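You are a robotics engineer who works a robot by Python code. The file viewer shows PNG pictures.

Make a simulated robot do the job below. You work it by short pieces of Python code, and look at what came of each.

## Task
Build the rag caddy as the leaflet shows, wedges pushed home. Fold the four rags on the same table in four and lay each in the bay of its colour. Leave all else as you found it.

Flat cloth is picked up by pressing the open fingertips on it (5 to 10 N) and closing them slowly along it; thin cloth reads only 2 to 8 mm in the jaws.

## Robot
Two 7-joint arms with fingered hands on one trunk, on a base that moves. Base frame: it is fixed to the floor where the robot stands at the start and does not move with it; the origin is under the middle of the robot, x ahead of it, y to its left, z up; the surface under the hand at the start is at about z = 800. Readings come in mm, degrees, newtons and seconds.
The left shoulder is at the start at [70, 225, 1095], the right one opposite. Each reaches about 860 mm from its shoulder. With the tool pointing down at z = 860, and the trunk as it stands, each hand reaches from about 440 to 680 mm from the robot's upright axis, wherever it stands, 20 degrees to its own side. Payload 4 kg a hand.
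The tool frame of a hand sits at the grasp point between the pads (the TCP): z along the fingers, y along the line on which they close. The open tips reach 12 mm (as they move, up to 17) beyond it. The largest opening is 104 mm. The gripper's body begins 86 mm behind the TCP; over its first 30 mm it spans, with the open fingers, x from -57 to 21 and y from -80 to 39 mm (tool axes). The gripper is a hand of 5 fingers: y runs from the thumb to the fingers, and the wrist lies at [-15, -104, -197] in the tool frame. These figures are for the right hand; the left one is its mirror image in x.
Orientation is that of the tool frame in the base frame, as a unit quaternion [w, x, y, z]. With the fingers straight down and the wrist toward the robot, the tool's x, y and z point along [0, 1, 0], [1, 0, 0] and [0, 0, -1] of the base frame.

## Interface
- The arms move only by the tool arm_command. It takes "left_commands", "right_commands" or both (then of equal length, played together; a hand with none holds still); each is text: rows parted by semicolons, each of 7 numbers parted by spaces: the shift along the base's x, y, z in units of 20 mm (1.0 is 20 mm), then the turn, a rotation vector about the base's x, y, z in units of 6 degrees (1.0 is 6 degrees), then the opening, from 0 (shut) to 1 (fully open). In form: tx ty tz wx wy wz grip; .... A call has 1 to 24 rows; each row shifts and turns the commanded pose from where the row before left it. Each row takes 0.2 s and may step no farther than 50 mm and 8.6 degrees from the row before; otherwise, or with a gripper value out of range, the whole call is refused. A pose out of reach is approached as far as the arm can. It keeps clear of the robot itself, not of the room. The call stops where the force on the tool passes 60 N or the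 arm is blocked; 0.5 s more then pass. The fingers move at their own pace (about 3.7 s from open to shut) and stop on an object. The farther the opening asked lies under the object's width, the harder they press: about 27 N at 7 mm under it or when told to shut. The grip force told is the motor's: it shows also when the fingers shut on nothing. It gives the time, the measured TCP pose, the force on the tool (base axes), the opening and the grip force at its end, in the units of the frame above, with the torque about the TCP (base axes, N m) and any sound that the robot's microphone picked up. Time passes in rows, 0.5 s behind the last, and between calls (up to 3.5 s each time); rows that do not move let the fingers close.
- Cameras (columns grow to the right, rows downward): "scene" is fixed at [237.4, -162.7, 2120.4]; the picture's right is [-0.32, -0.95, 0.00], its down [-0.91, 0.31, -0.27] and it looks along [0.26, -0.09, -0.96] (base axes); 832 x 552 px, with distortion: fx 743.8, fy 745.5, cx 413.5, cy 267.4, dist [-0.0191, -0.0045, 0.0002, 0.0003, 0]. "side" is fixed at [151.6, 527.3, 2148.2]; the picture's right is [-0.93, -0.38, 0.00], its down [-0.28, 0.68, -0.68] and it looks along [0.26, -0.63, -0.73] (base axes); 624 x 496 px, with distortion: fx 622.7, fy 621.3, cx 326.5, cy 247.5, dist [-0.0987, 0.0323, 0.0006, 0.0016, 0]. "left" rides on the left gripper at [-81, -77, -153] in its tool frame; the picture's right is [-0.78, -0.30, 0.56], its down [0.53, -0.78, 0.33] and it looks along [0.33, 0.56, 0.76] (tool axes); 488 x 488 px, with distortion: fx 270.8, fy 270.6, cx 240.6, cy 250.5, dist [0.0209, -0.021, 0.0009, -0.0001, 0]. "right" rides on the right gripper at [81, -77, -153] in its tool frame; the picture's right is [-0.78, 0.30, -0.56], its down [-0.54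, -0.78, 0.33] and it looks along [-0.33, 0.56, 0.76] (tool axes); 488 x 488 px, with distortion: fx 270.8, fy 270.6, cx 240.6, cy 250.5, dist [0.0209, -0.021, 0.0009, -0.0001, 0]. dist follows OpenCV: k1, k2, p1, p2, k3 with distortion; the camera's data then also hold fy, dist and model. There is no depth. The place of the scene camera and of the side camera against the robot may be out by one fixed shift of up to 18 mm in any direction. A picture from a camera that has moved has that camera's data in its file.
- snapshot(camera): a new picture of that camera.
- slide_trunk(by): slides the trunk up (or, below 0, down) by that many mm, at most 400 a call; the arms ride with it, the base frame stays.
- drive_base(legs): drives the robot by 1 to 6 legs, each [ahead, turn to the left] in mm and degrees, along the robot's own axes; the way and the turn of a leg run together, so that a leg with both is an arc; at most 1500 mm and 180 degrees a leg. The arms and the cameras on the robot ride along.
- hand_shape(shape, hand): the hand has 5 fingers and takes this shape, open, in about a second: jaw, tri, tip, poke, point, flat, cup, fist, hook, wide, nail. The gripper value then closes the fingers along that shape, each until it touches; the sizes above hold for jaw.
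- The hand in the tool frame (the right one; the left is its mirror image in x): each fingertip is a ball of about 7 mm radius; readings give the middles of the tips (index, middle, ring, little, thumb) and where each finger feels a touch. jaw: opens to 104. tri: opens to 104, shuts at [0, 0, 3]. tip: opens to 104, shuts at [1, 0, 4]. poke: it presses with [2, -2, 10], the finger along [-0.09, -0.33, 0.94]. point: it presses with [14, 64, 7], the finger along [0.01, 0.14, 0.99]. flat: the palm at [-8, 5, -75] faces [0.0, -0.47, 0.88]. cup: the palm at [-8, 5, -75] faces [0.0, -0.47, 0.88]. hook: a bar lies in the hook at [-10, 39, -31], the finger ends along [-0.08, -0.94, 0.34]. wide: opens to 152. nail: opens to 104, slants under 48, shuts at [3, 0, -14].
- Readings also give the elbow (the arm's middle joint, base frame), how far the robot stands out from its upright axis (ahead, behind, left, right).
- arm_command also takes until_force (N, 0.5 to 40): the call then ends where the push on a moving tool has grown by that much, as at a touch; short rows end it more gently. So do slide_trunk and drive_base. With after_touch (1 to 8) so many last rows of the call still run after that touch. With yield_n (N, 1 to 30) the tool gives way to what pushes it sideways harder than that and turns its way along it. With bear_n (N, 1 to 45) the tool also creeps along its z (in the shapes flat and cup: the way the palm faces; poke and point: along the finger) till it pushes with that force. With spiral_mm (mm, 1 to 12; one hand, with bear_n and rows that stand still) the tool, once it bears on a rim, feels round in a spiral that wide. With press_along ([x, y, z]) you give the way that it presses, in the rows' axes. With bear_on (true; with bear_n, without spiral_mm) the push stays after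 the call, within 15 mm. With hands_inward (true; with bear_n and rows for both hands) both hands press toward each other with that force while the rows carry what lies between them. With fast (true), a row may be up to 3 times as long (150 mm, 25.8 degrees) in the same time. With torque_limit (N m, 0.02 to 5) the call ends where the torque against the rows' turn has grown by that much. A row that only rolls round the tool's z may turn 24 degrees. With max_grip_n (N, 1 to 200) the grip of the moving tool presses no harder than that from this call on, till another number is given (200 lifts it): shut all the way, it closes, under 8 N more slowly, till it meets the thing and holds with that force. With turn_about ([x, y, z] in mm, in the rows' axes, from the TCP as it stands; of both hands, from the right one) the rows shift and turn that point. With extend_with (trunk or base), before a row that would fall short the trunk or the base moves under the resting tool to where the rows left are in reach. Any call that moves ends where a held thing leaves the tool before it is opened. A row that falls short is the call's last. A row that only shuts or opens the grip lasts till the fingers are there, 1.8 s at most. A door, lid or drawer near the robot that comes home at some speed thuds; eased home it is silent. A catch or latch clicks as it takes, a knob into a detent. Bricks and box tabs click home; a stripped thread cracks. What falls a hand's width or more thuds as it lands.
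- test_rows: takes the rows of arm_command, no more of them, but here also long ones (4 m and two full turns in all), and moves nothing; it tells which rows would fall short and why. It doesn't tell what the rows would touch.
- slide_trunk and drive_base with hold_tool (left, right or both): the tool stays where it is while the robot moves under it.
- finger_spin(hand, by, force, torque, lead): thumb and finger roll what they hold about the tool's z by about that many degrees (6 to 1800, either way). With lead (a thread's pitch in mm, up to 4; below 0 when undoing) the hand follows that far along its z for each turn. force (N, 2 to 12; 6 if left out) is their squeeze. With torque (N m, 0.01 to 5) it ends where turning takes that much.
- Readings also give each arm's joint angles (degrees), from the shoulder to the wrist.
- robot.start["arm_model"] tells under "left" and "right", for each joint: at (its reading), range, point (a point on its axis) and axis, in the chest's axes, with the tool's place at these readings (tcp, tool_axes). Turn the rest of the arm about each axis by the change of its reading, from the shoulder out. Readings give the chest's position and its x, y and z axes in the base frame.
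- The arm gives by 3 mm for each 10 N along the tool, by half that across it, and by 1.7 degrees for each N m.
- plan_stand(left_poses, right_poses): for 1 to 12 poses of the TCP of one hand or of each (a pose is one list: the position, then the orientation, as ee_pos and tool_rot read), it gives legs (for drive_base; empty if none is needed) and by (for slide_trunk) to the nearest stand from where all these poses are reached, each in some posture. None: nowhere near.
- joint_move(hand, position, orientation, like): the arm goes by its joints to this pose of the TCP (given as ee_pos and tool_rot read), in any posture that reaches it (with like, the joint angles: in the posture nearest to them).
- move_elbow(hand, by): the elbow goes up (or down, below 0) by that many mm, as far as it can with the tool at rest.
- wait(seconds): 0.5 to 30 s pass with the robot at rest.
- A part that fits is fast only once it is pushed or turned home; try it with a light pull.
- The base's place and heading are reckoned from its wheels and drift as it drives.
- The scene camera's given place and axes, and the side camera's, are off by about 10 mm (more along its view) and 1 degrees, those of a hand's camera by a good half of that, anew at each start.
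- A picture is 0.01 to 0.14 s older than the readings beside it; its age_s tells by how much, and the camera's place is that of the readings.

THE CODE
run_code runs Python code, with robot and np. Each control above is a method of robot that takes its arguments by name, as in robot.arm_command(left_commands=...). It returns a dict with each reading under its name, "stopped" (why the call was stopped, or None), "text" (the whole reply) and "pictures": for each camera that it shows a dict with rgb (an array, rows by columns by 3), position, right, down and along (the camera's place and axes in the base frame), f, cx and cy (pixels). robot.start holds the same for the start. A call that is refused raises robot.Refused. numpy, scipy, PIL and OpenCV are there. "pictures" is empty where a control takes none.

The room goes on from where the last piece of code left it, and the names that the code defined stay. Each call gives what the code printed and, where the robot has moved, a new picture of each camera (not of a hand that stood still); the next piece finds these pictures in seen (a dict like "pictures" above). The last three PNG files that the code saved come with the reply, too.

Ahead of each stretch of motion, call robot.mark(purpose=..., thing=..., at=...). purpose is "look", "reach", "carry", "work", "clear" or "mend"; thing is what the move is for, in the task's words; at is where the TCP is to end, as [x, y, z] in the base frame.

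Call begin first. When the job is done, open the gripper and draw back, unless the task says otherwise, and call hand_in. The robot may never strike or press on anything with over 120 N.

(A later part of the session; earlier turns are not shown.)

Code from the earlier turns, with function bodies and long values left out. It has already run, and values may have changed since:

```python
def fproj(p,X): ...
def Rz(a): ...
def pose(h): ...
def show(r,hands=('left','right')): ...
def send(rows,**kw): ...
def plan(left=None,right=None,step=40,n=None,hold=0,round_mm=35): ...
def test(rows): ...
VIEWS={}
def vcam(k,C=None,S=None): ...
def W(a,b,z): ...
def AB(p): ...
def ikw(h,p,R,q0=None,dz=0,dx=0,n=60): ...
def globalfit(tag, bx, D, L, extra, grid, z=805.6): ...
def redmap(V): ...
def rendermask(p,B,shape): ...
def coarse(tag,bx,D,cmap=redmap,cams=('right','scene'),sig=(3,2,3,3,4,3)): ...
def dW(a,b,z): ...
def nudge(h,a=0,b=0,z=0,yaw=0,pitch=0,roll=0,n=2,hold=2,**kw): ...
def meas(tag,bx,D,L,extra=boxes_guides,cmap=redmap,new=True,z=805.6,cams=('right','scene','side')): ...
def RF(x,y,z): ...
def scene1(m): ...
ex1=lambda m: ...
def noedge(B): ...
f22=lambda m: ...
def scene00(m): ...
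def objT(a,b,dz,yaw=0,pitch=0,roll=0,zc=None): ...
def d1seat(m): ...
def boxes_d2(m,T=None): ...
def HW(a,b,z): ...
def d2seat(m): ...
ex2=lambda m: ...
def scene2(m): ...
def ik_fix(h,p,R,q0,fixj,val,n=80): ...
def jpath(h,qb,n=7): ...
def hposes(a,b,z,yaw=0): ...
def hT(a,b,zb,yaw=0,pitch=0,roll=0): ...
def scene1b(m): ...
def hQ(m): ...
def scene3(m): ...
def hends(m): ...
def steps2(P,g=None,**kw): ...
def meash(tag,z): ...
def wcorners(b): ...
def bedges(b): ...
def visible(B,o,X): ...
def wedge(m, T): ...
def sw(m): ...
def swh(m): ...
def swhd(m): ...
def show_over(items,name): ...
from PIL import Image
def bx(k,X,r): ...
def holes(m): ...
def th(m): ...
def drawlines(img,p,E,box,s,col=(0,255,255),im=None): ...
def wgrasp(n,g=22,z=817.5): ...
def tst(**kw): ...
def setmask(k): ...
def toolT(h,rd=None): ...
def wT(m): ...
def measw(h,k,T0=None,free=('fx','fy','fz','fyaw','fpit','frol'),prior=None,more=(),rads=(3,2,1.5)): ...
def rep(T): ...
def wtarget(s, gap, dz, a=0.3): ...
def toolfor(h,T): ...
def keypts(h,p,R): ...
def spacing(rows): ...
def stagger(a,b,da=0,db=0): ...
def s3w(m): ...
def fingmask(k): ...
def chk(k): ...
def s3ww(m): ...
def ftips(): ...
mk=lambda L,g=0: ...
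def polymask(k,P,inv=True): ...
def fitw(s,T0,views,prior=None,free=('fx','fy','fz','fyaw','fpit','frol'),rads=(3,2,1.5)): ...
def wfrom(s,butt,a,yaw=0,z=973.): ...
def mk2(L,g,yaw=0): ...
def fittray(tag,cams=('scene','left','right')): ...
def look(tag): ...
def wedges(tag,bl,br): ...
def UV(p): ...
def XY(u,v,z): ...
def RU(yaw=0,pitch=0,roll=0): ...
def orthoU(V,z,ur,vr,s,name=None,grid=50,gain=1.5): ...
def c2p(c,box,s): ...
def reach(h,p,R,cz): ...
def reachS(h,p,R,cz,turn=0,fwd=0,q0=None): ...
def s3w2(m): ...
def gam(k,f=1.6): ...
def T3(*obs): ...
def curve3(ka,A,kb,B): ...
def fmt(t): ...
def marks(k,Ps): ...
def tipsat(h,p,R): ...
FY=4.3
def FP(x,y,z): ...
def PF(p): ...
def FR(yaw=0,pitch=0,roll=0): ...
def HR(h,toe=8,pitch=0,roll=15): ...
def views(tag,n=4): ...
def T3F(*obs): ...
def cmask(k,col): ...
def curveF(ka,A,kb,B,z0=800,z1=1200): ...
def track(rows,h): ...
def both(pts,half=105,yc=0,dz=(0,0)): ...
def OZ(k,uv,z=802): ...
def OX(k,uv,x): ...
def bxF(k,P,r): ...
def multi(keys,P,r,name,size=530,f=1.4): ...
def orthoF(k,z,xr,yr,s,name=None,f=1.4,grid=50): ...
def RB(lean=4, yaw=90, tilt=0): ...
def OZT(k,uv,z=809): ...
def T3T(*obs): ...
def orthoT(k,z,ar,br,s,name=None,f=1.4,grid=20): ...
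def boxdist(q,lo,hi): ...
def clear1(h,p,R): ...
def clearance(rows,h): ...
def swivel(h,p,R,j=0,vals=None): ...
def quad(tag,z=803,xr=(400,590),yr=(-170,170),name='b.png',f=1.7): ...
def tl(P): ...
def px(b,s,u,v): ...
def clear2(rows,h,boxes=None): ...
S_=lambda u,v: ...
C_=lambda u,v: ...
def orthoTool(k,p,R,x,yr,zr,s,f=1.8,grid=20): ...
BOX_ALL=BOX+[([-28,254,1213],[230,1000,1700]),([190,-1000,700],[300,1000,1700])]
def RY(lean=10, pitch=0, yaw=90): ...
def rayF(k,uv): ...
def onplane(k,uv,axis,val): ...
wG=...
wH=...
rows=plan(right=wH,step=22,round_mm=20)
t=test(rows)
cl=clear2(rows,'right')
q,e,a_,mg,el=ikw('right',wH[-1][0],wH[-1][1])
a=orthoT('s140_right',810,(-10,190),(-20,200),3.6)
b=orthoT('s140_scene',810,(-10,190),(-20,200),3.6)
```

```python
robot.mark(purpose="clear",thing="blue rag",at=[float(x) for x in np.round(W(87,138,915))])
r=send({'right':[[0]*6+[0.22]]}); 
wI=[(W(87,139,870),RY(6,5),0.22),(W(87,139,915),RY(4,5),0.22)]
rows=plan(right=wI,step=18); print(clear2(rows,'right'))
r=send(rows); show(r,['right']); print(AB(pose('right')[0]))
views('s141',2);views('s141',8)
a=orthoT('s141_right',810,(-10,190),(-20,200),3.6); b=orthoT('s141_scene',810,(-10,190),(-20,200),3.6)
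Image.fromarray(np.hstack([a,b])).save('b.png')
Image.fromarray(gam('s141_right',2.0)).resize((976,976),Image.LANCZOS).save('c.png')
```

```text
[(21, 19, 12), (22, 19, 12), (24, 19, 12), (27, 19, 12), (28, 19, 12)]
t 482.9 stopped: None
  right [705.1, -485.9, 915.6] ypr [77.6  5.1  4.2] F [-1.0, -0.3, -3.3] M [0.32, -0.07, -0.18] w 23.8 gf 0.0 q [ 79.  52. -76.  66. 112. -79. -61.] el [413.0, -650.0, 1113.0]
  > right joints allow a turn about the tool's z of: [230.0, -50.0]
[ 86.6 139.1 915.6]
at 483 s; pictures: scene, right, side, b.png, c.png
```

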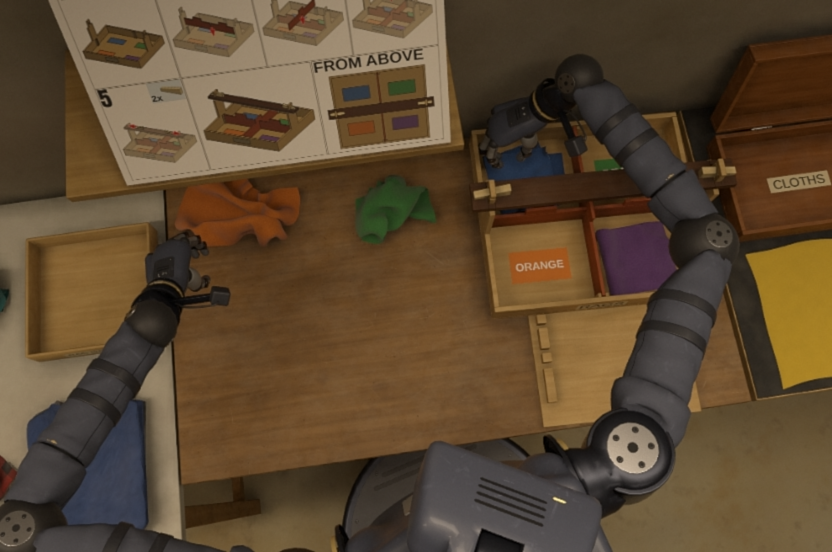

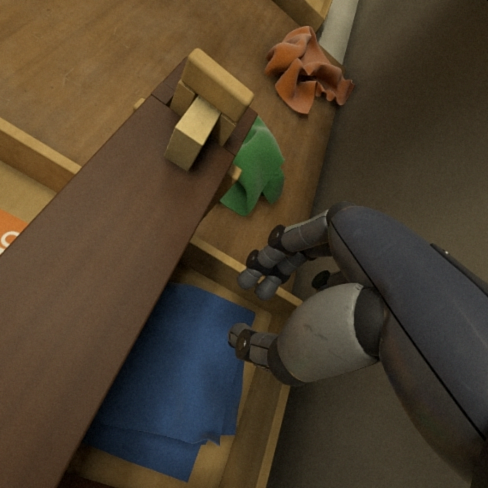

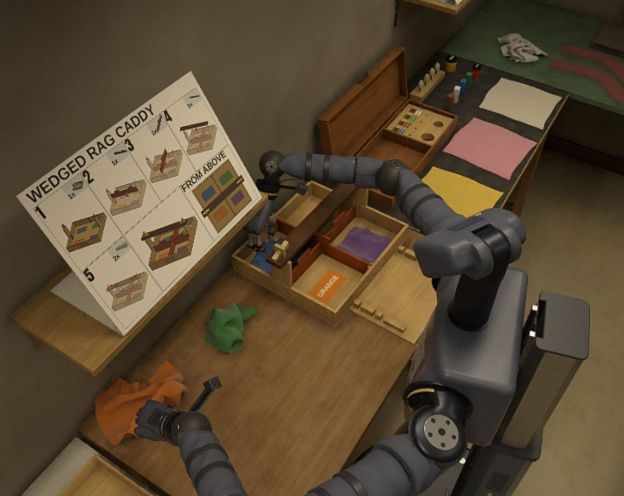

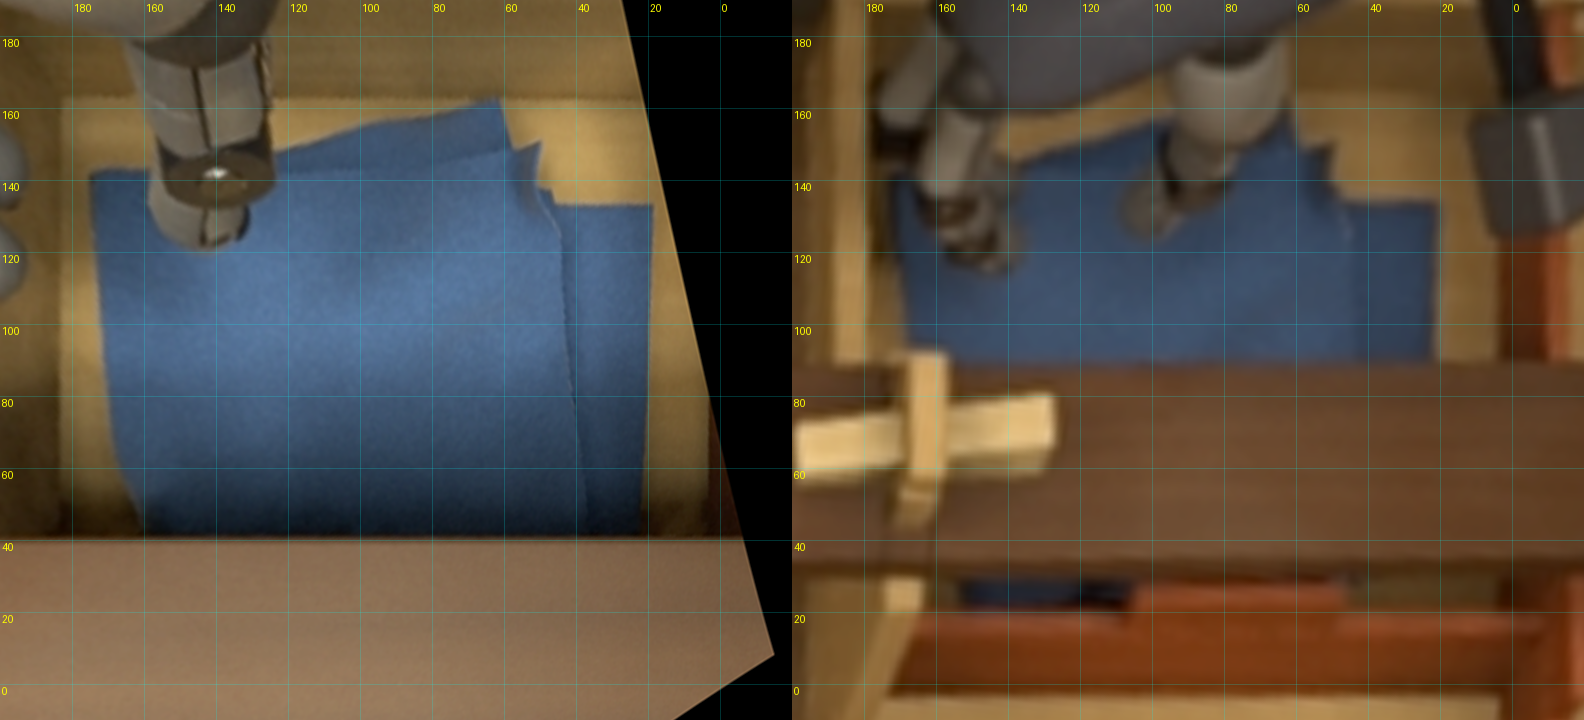

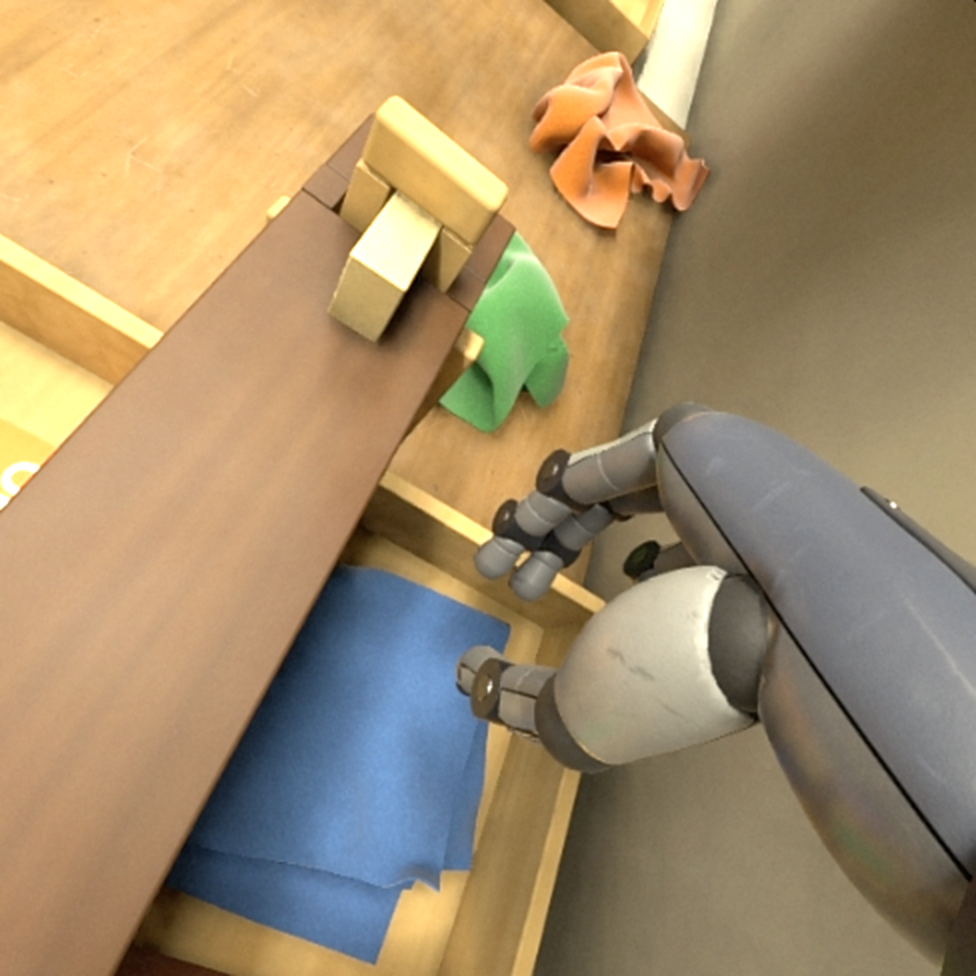

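```python
Pg=(735,-105,820)
multi(['s123_left','s125_left','s124_right','s139_right','s141_right','s141_scene'],Pg,115,'a.png',size=530,f=1.8)
multi(['s141_side','s131_left','s126_right','s133_right','s140_right','s127_right'],Pg,115,'b.png',size=530,f=1.8)
```

```text
s123_left (268, -4, 429, 156) 3.29
s125_left (288, 9, 481, 202) 2.75
s124_right (214, 104, 404, 294) 2.79
s139_right (260, -31, 383, 91) 4.31
s141_right (167, 69, 330, 232) 3.25
s141_scene (326, 146, 448, 267) 4.34
s141_side (182, 281, 269, 368) 6.09
s131_left (416, 22, 555, 161) 3.81
s126_right (214, 103, 404, 293) 2.79
s133_right (-180, 10, 8, 199) 2.82
s140_right (189, 26, 368, 205) 2.96
s127_right (172, 127, 401, 357) 2.31
at 483 s; pictures: a.png, b.png
```

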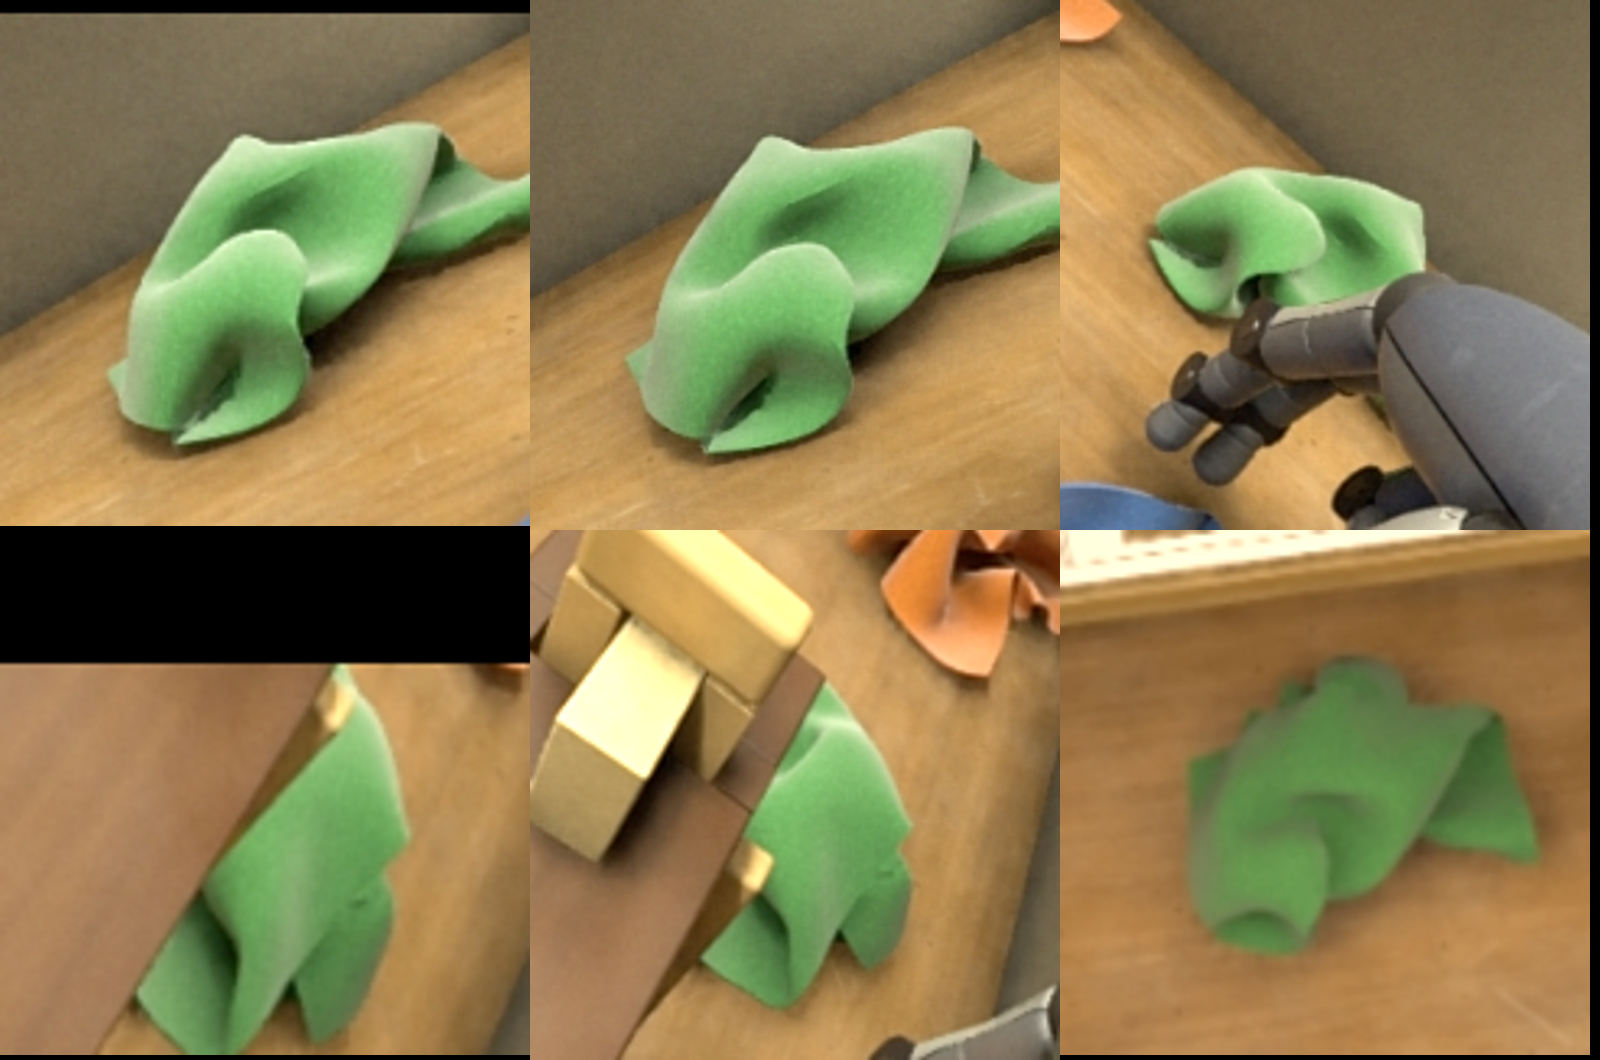

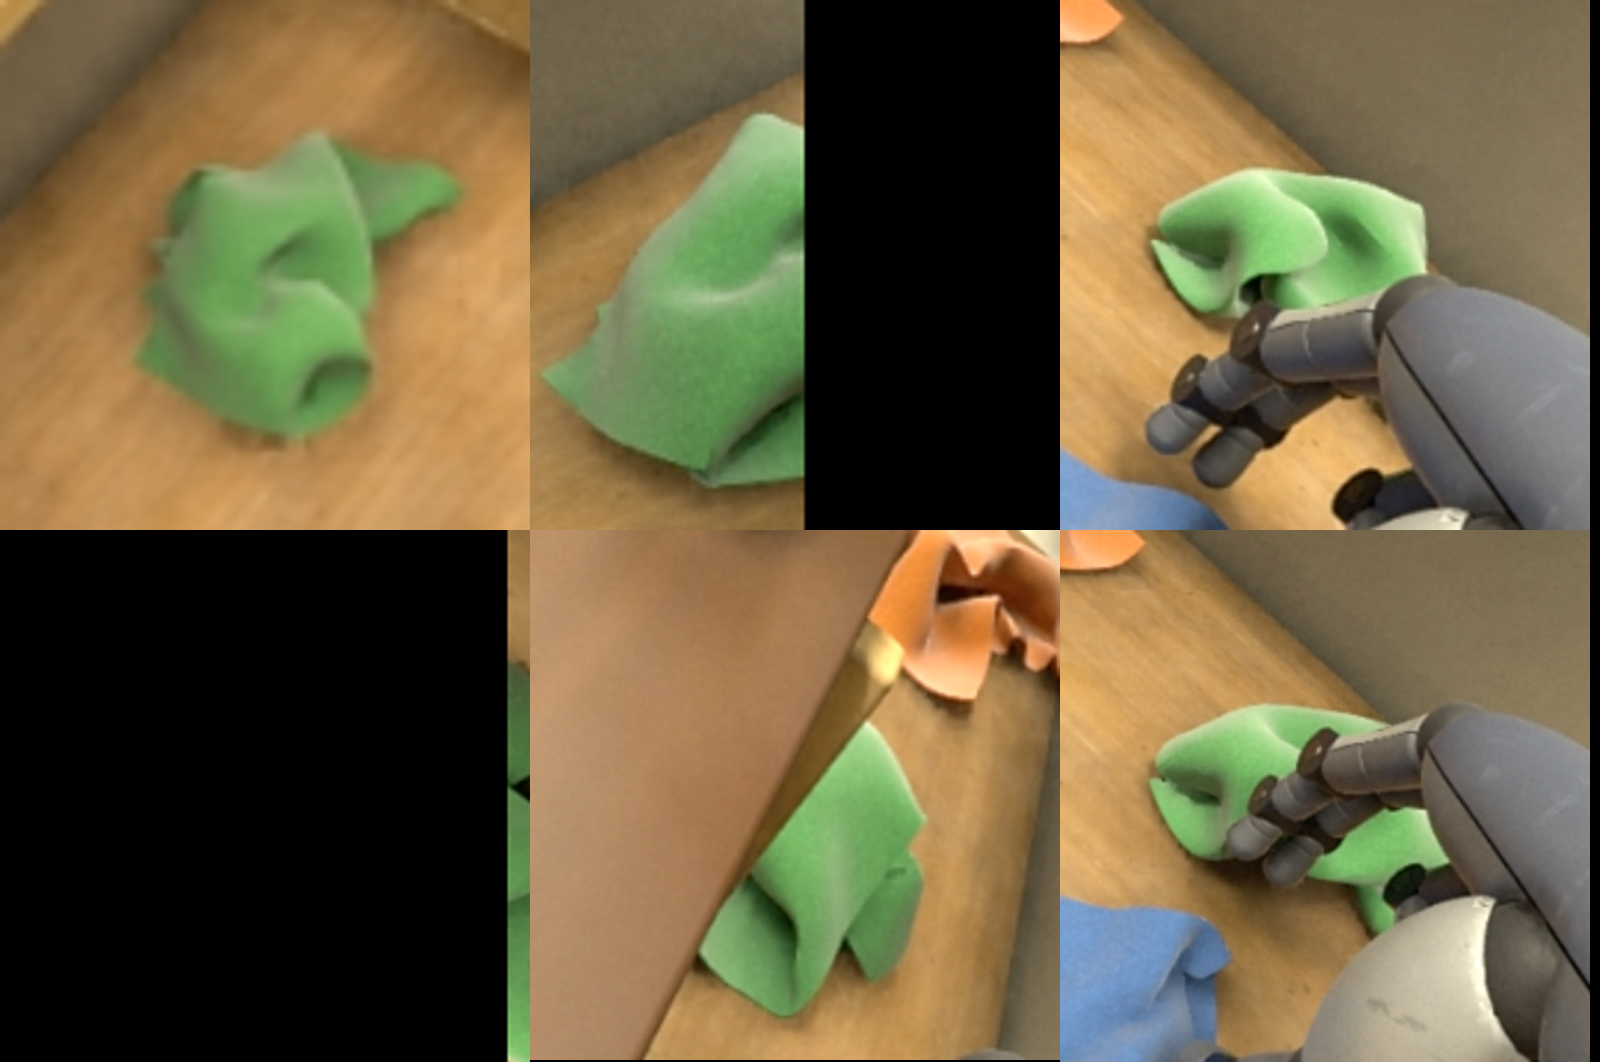

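```python
Pg=(690,-165,812)
multi(['s123_left','s141_scene','s141_side','s140_right','s141_right','s133_right'],Pg,60,'a.png',size=530,f=1.8)
print([k for k in VIEWS if k.endswith('_right')][-60:])
```

```text
s123_left (386, 12, 469, 96) 6.39
s141_scene (394, 186, 457, 249) 8.41
s141_side (228, 291, 273, 335) 11.78
s140_right (180, 90, 290, 200) 4.82
s141_right (161, 131, 257, 227) 5.52
s133_right (-61, 136, 44, 242) 5.05
['s82_right', 's83_right', 's84_right', 's85_right', 's86_right', 's87_right', 's88_right', 's89_right', 's90_right', 's91_right', 's92_right', 's93_right', 's94_right', 's95_right', 's96_right', 's97_right', 's98_right', 's99_right', 's100_right', 's101_right', 's102_right', 's103_right', 's104_right', 's105_right', 's106_right', 's107_right', 's108_right', 's109_right', 's110_right', 's111_right', 's112_right', 's113_right', 's114_right', 's115_right', 's116_right', 's117_right', 's118_right', 's119_right', 's120_right', 's121_right', 's122_right', 's123_right', 's124_right', 's125_right', 's126_right', 's127_right', 's128_right', 's129_right', 's130_right', 's131_right', 's132_right', 's133_right', 's134_right', 's135_right', 's136_right', 's137_right', 's138_right', 's139_right', 's140_right', 's141_right']
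at 483 s; pictures: a.png
```

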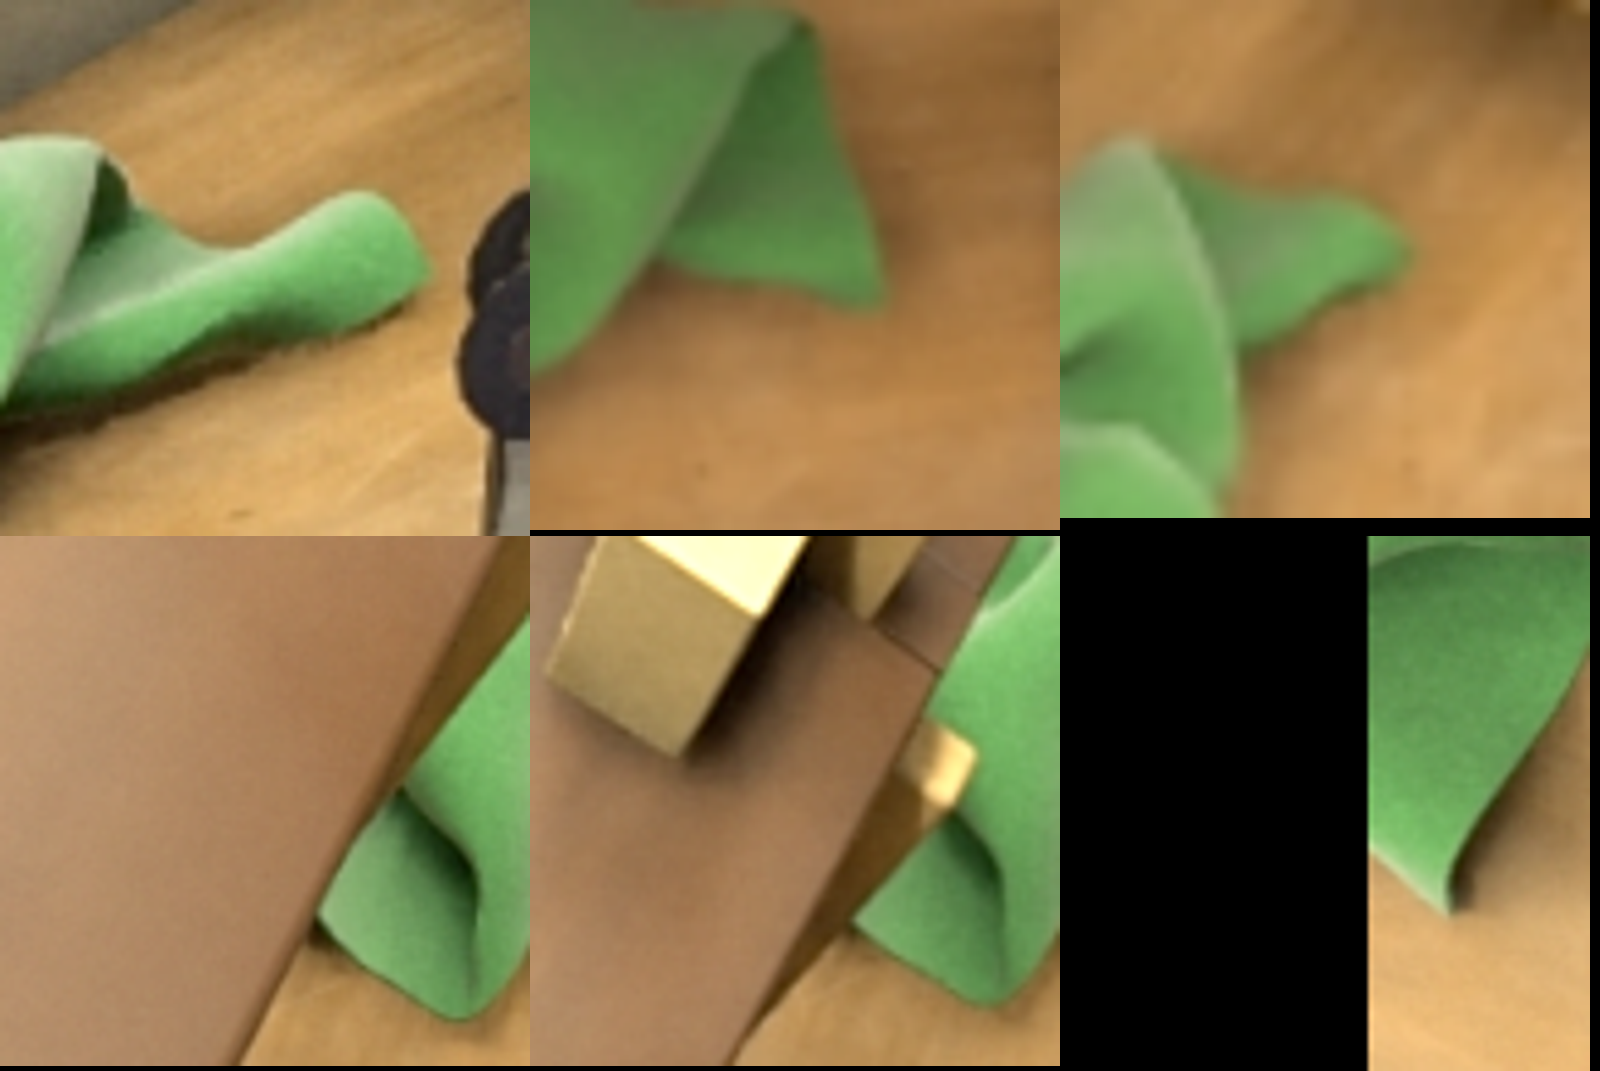

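```python
L_=lambda u,v:('s123_left',px((386,12),6.39,u,v)); C_=lambda u,v:('s141_scene',px((394,186),8.41,u-530,v)); S_=lambda u,v:('s141_side',px((228,291),11.78,u-1060,v))
Q_=lambda u,v:('s133_right',px((-61,136),5.05,u-1060,v-536))
print('tip',T3F(L_(430,268),C_(884,308),S_(1412,252)))
print('crest',T3F(L_(365,192),S_(1340,192)))
print('edge1',T3F(L_(330,333),C_(835,305)))
for uv in [(430,268),(330,333),(240,318),(150,375),(20,405)]: print('edge',uv,OZ(*L_(*uv),802),OZ(*L_(*uv),808))
for uv in [(884,308),(835,305),(790,283),(730,278),(665,255),(865,215),(840,130),(815,30)]: print('sc',uv,OZ(*C_(*uv),803),OZ(*C_(*uv),815))
a=orthoF('s141_scene',805,(640,830),(-220,-20),4,grid=20,f=1.8); b=orthoF('s141_side',805,(640,830),(-220,-20),4,grid=20,f=1.8)
Image.fromarray(np.hstack([a,b])).save('b.png')
```

```text
tip (array([ 677.5, -180. ,  805.2]), [1.6, 0.7, 1.1])
crest (array([ 698. , -188.6,  810.3]), [1.6, 1.6])
edge1 (array([ 683.9, -170.1,  800.6]), [0.0, 0.0])
edge (430, 268) [ 681.3 -186.3  802. ] [ 672.1 -176.5  808. ]
edge (330, 333) [ 681.8 -168.   802. ] [ 672.6 -158.9  808. ]
edge (240, 318) [ 700.9 -169.2  802. ] [ 691.  -160.1  808. ]
edge (150, 375) [ 702.  -152.7  802. ] [ 692.1 -144.1  808. ]
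edge (20, 405) [ 718.3 -140.9  802. ] [ 707.8 -132.8  808. ]
sc (884, 308) [ 678.3 -179.6  803. ] [ 674.4 -177.7  815. ]
sc (835, 305) [ 683.1 -169.8  803. ] [ 679.2 -168.   815. ]
sc (790, 283) [ 691.8 -162.4  803. ] [ 687.8 -160.7  815. ]
sc (730, 278) [ 698.  -150.4  803. ] [ 694.  -148.8  815. ]
sc (665, 255) [ 708.6 -139.   803. ] [ 704.5 -137.5  815. ]
sc (865, 215) [ 700.3 -184.2  803. ] [ 696.3 -182.3  815. ]
sc (840, 130) [ 721.3 -186.9  803. ] [ 717.  -184.9  815. ]
sc (815, 30) [ 745.8 -191.   803. ] [ 741.3 -189.   815. ]
at 483 s; pictures: b.png
```

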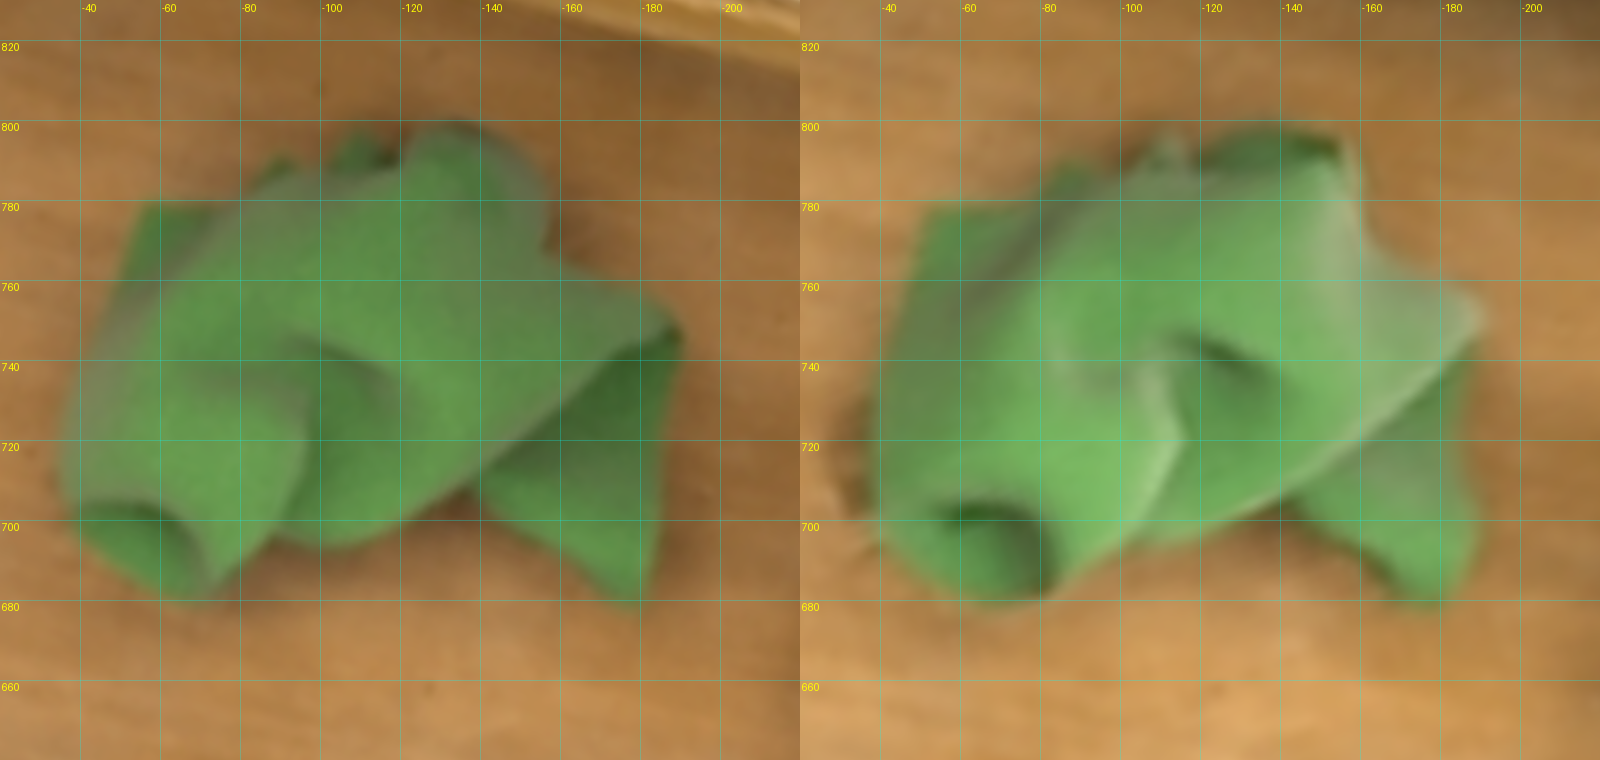

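```python
def bestviews(PFp,col,r=12,top=18):
    P=FP(*PFp); out=[]
    for k in VIEWS:
        if not (k.endswith('_left') or k.endswith('_right')): continue
        try: c=vcam(k)
        except Exception: continue
        d=P-c['position']
        if d@c['along']<50: continue
        uv=fproj(c,P[None])[0]
        if not(20<uv[0]<468 and 20<uv[1]<468): continue
        im=gam(k,1.0).astype(float); u,v=int(uv[0]),int(uv[1]); pt=im[v-2:v+3,u-2:u+3].reshape(-1,3).mean(0)
        ok=(pt[1]>pt[0]*1.15 and pt[1]>pt[2]*1.15) if col=='g' else (pt[0]>pt[1]*1.7)
        if ok:
            dF=Rz(-FY)@(-d); out.append((int(np.linalg.norm(d)),k,int(np.degrees(np.arctan2(dF[1],dF[0]))),int(np.degrees(np.arcsin(dF[2]/np.linalg.norm(dF))))))
    out.sort(); res=[]
    for o in out:
        if all(abs(o[2]-p[2])+abs(o[3]-p[3])>12 for p in res): res.append(o)
    return res[:top]
bv=bestviews((695,-172,810),'g'); print(bv)
multi([b[1] for b in bv[:6]],(695,-168,808),55,'a.png',size=530,f=1.8)
if len(bv)>6: multi([b[1] for b in bv[6:12]],(695,-168,808),55,'b.png',size=530,f=1.8)
```

```text
[(270, 's120_right', 139, 44), (398, 's122_left', 136, 23), (445, 's110_right', 164, 39), (449, 's1_right', 151, 39), (450, 's117_left', 127, 42), (466, 's68_left', 124, 56), (475, 's118_right', 146, 65), (491, 's68_right', 158, 51), (494, 's43_left', -167, 20), (496, 's76_left', 122, 32), (497, 's119_left', 142, 31), (498, 's20_right', -164, 35), (530, 's49_left', -155, 22), (555, 's0_right', -172, 44), (560, 's70_left', 116, 11), (564, 's114_right', 170, 63)]
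s120_right (354, 150, 465, 260) 4.77
s122_left (388, 18, 464, 94) 6.97
s110_right (283, 182, 350, 248) 7.91
s1_right (232, 172, 299, 238) 7.91
s117_left (225, 248, 291, 315) 8.03
s68_left (405, 142, 469, 206) 8.28
s118_right (218, 302, 280, 365) 8.55
s68_right (178, 196, 239, 257) 8.69
s43_left (89, 130, 149, 190) 8.83
s76_left (224, 222, 284, 283) 8.83
s119_left (326, 50, 386, 110) 8.83
s20_right (40, -4, 99, 54) 8.98
at 483 s; pictures: a.png, b.png
```

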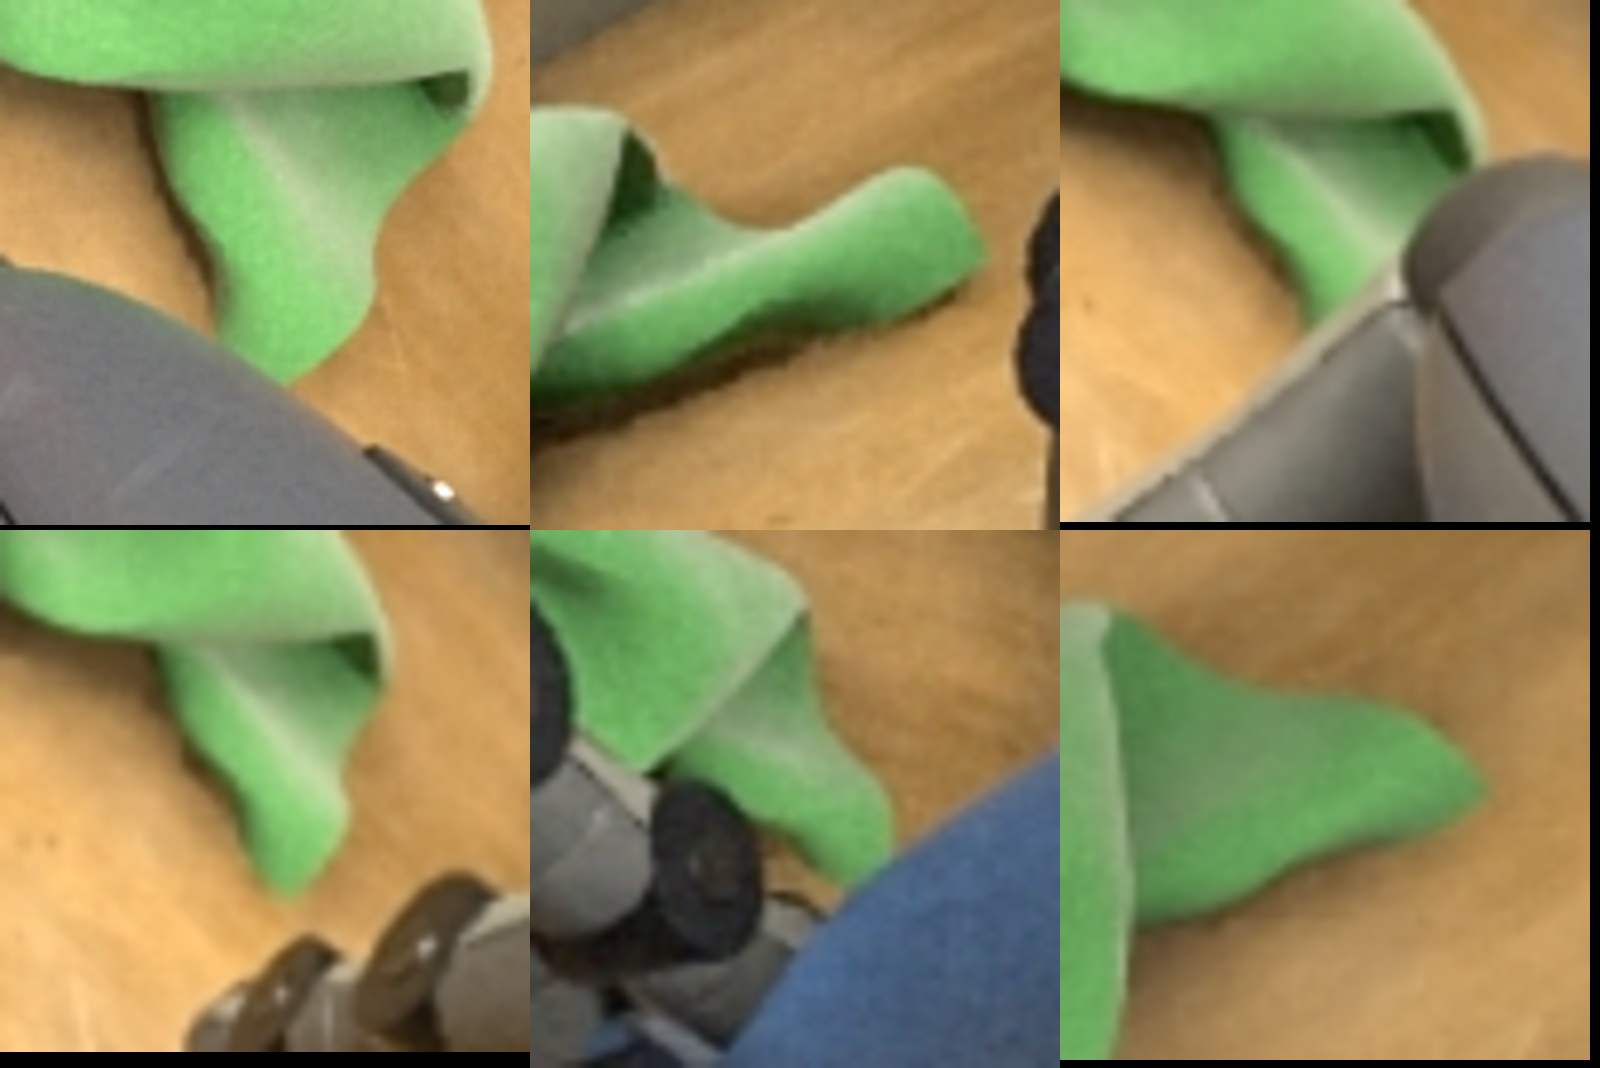

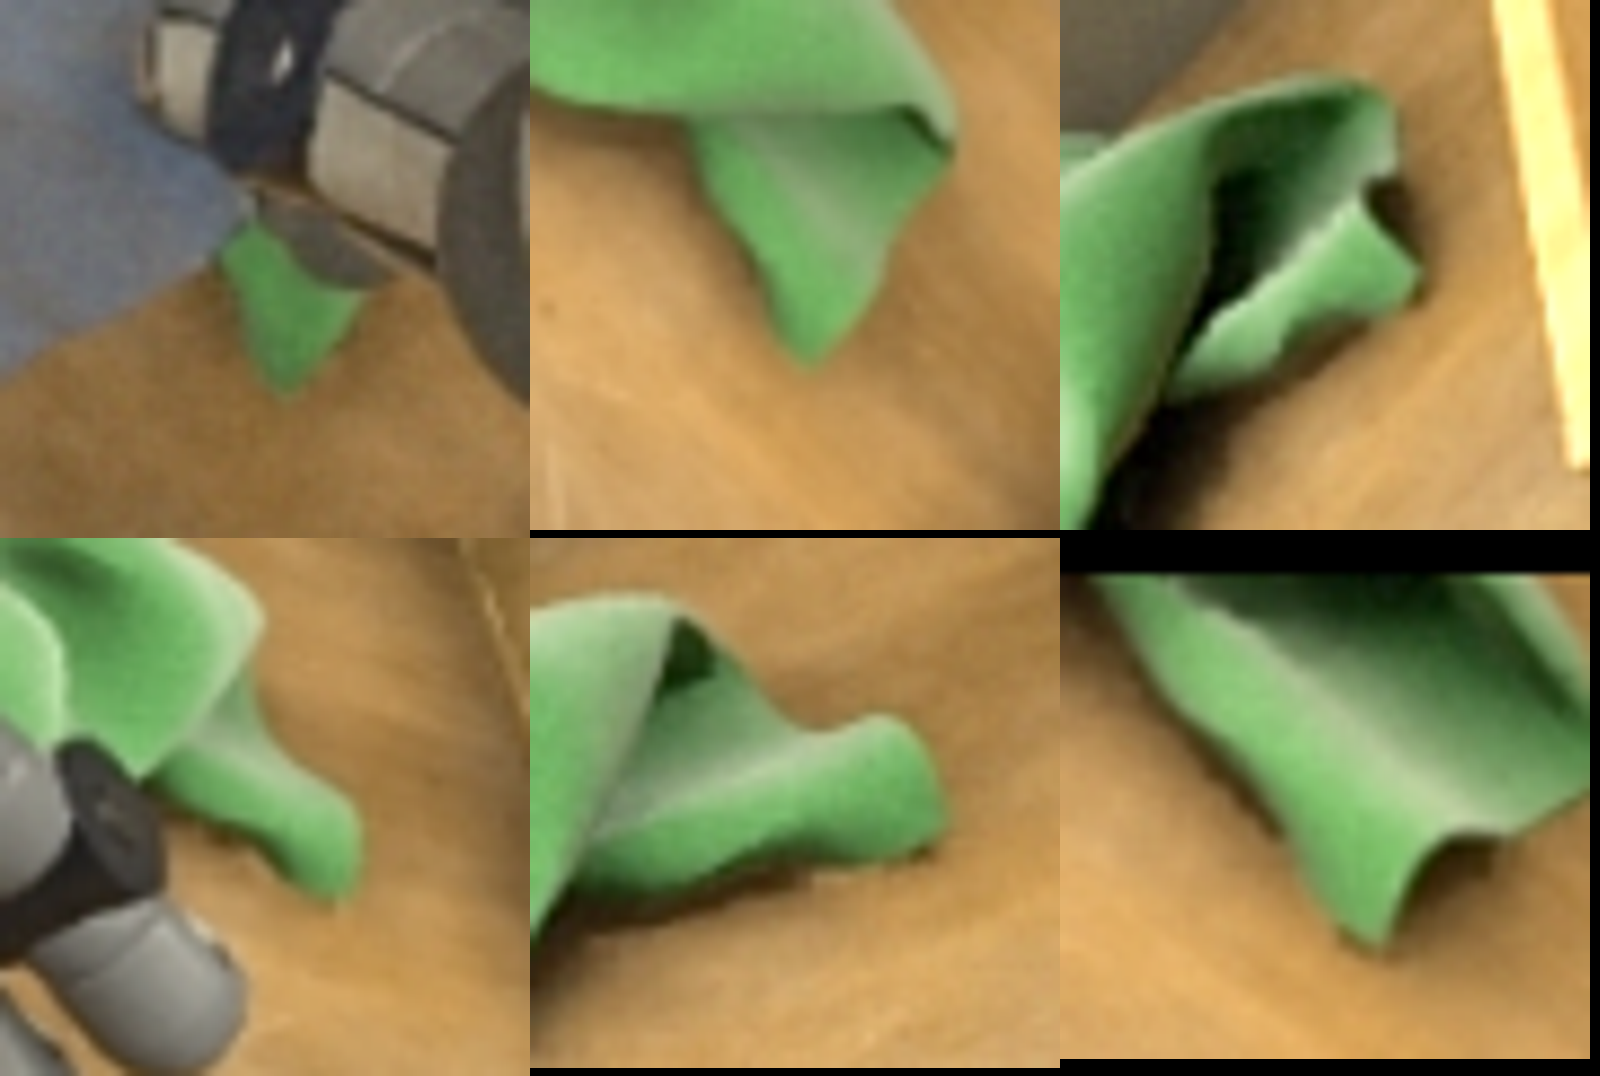

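```python
Rg=FR(-27,-3,-12)
Pg=FP(705,-168,813)
print(AB(Pg))
wJ=[(W(92,190,928),RY(0,5,55),0.22),(W(90,275,925),RY(0,0,12),0.22),(FP(706,-166,875),FR(-22,-3,-10),0.22),(FP(705,-168,838),Rg,0.22)]
rows=plan(right=wJ,step=40,round_mm=30)
t=test(rows); print(len(rows['right']),t[:300]); cl=clear2(rows,'right'); print(cl)
q,e,a_,mg,el=ikw('right',Pg,Rg); print(np.round(q),mg,np.round(AB(el)))
def armclear(h,p,R,el):
    wr=p+R@np.array([-15 if h=='right' else 15,-104,-197]); best=(1e9,)
    for t_ in np.linspace(0,1,12):
        q=AB(wr*(1-t_)+el*t_)
        for j,(lo,hi) in enumerate(BOX_ALL):
            d=boxdist(q,lo,hi)-48
            if d<best[0]: best=(int(d),round(t_,2),j)
    return best
print(armclear('right',Pg,Rg,el))
for P_,R_ in [(FP(560,-50,1150),HR('right')),(FP(615,-105,1080),HR('right')),(FP(445,-105,930),HR('right',8,10,15)),(FP(445,-105,930),HR('right',8,25,15)),(FP(595,-105,820),HR('right',8,22,15))]:
    q,e,a_,mg,el=ikw('right',P_,R_,q0=[60,40,-77,96,30,-51,65]); print(PF(P_),np.round(q),round(e,1),round(a_,1),round(mg),PF(el))
```

```text
[ 41.6 294.8 813. ]
16 every row is in reach
right fingertips at the last pose, as now bent (base frame): [[715.0, -324.0, 833.0], [709.0, -341.0, 836.0], [681.0, -332.0, 896.0], [676.0, -340.0, 905.0], [676.0, -317.0, 833.0]]
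[(34, 15, 12), (35, 15, 12), (33, 14, 12), (30, 14, 12), (28, 14, 12), (28, 14, 12), (30, 14, 12), (32, 14, 12), (31, 2, 0), (32, 2, 0), (42, 2, 0), (37, 16, 1), (22, 16, 1), (32, 15, 0), (31, 15, 0), (34, 15, 0)]
[ 77.  28. -99.  92.  39. -91.  94.] 23.902808150283988 [-122.   46. 1082.]
(29, np.float64(0.36), 1)
[ 560.  -50. 1150.] [116.  41. -81. 121.  87. -79.  81.] 0.0 0.0 23 [ 416.9 -428.  1266.4]
[ 615. -105. 1080.] [ 97.  50. -76. 119.  76. -76.  69.] 0.0 0.0 25 [ 410.  -462.8 1184.7]
[ 445. -105.  930.] [ 76.  57. -81. 144.  58. -80.  91.] 38.9 5.9 0 [ 373.9 -491.  1106. ]
[ 445. -105.  930.] [ 83.  54. -84. 139.  77. -79.  86.] 0.0 0.0 5 [ 393.1 -478.9 1126.7]
[ 595. -105.  820.] [ 65.  44. -79. 107.  65. -69.  62.] 0.0 0.0 37 [ 414.1 -437.4 1047. ]
at 483 s; pictures: scene, side
```

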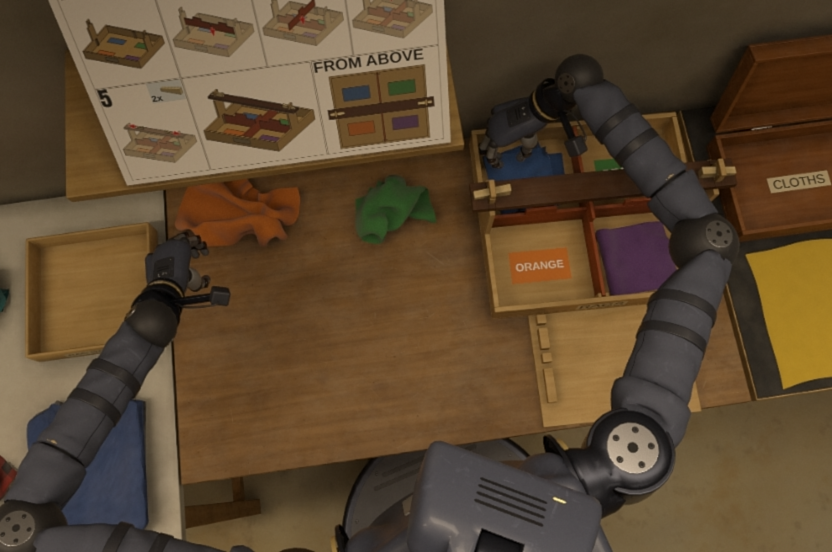

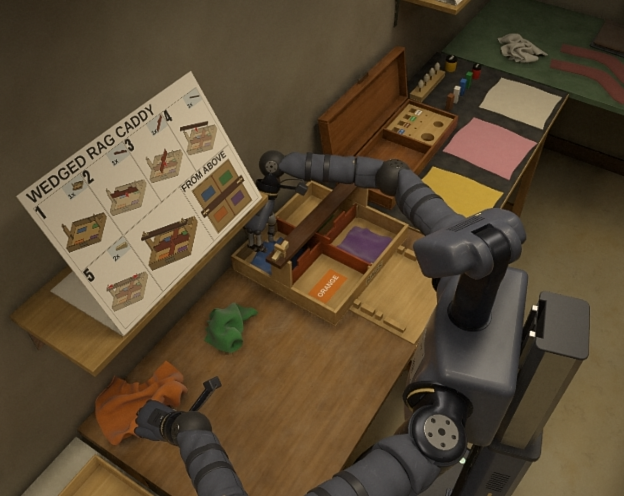

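```python
Rg=FR(-24,-6,-12)
wJ=[(W(92,190,928),RY(0,5,55),0.22),(W(90,275,925),RY(0,0,12),0.22),(FP(705,-166,868),FR(-22,-6,-11),0.22)]
rows=plan(right=wJ,step=40,round_mm=30)
cl=clear2(rows,'right'); print(min(cl))
robot.mark(purpose="reach",thing="green rag",at=[float(x) for x in np.round(Pg)])
r=send(rows); show(r,['right']); p,R=pose('right'); print(PF(p),armclear('right',p,R,np.array(r['right_elbow'])),AB(r['right_elbow']))
views('s142',6)
Image.fromarray(gam('s142_right',1.7)).resize((976,976),Image.LANCZOS).save('c.png')
a=orthoT('s142_scene',810,(-200,190),(-200,200),3); Image.fromarray(a).save('b.png')
```

```text
(20, 16, 1)
t 486.4 stopped: None
  right [694.6, -321.7, 867.4] ypr [-17.6  -6.3 -11.1] F [-1.5, -2.4, 1.1] M [0.38, -0.23, 0.27] w 23.8 gf 0.1 q [ 79.  31. -93. 100.  36. -94.  89.] el [477.0, -551.0, 1094.0]
  > right joints allow a turn about the tool's z of: [110.0, -220.0]
[ 705.2 -165.5  867.4] (53, np.float64(0.27), 1) [-122.2   26.6 1094. ]
at 486 s; pictures: scene, right, side, c.png, b.png
```

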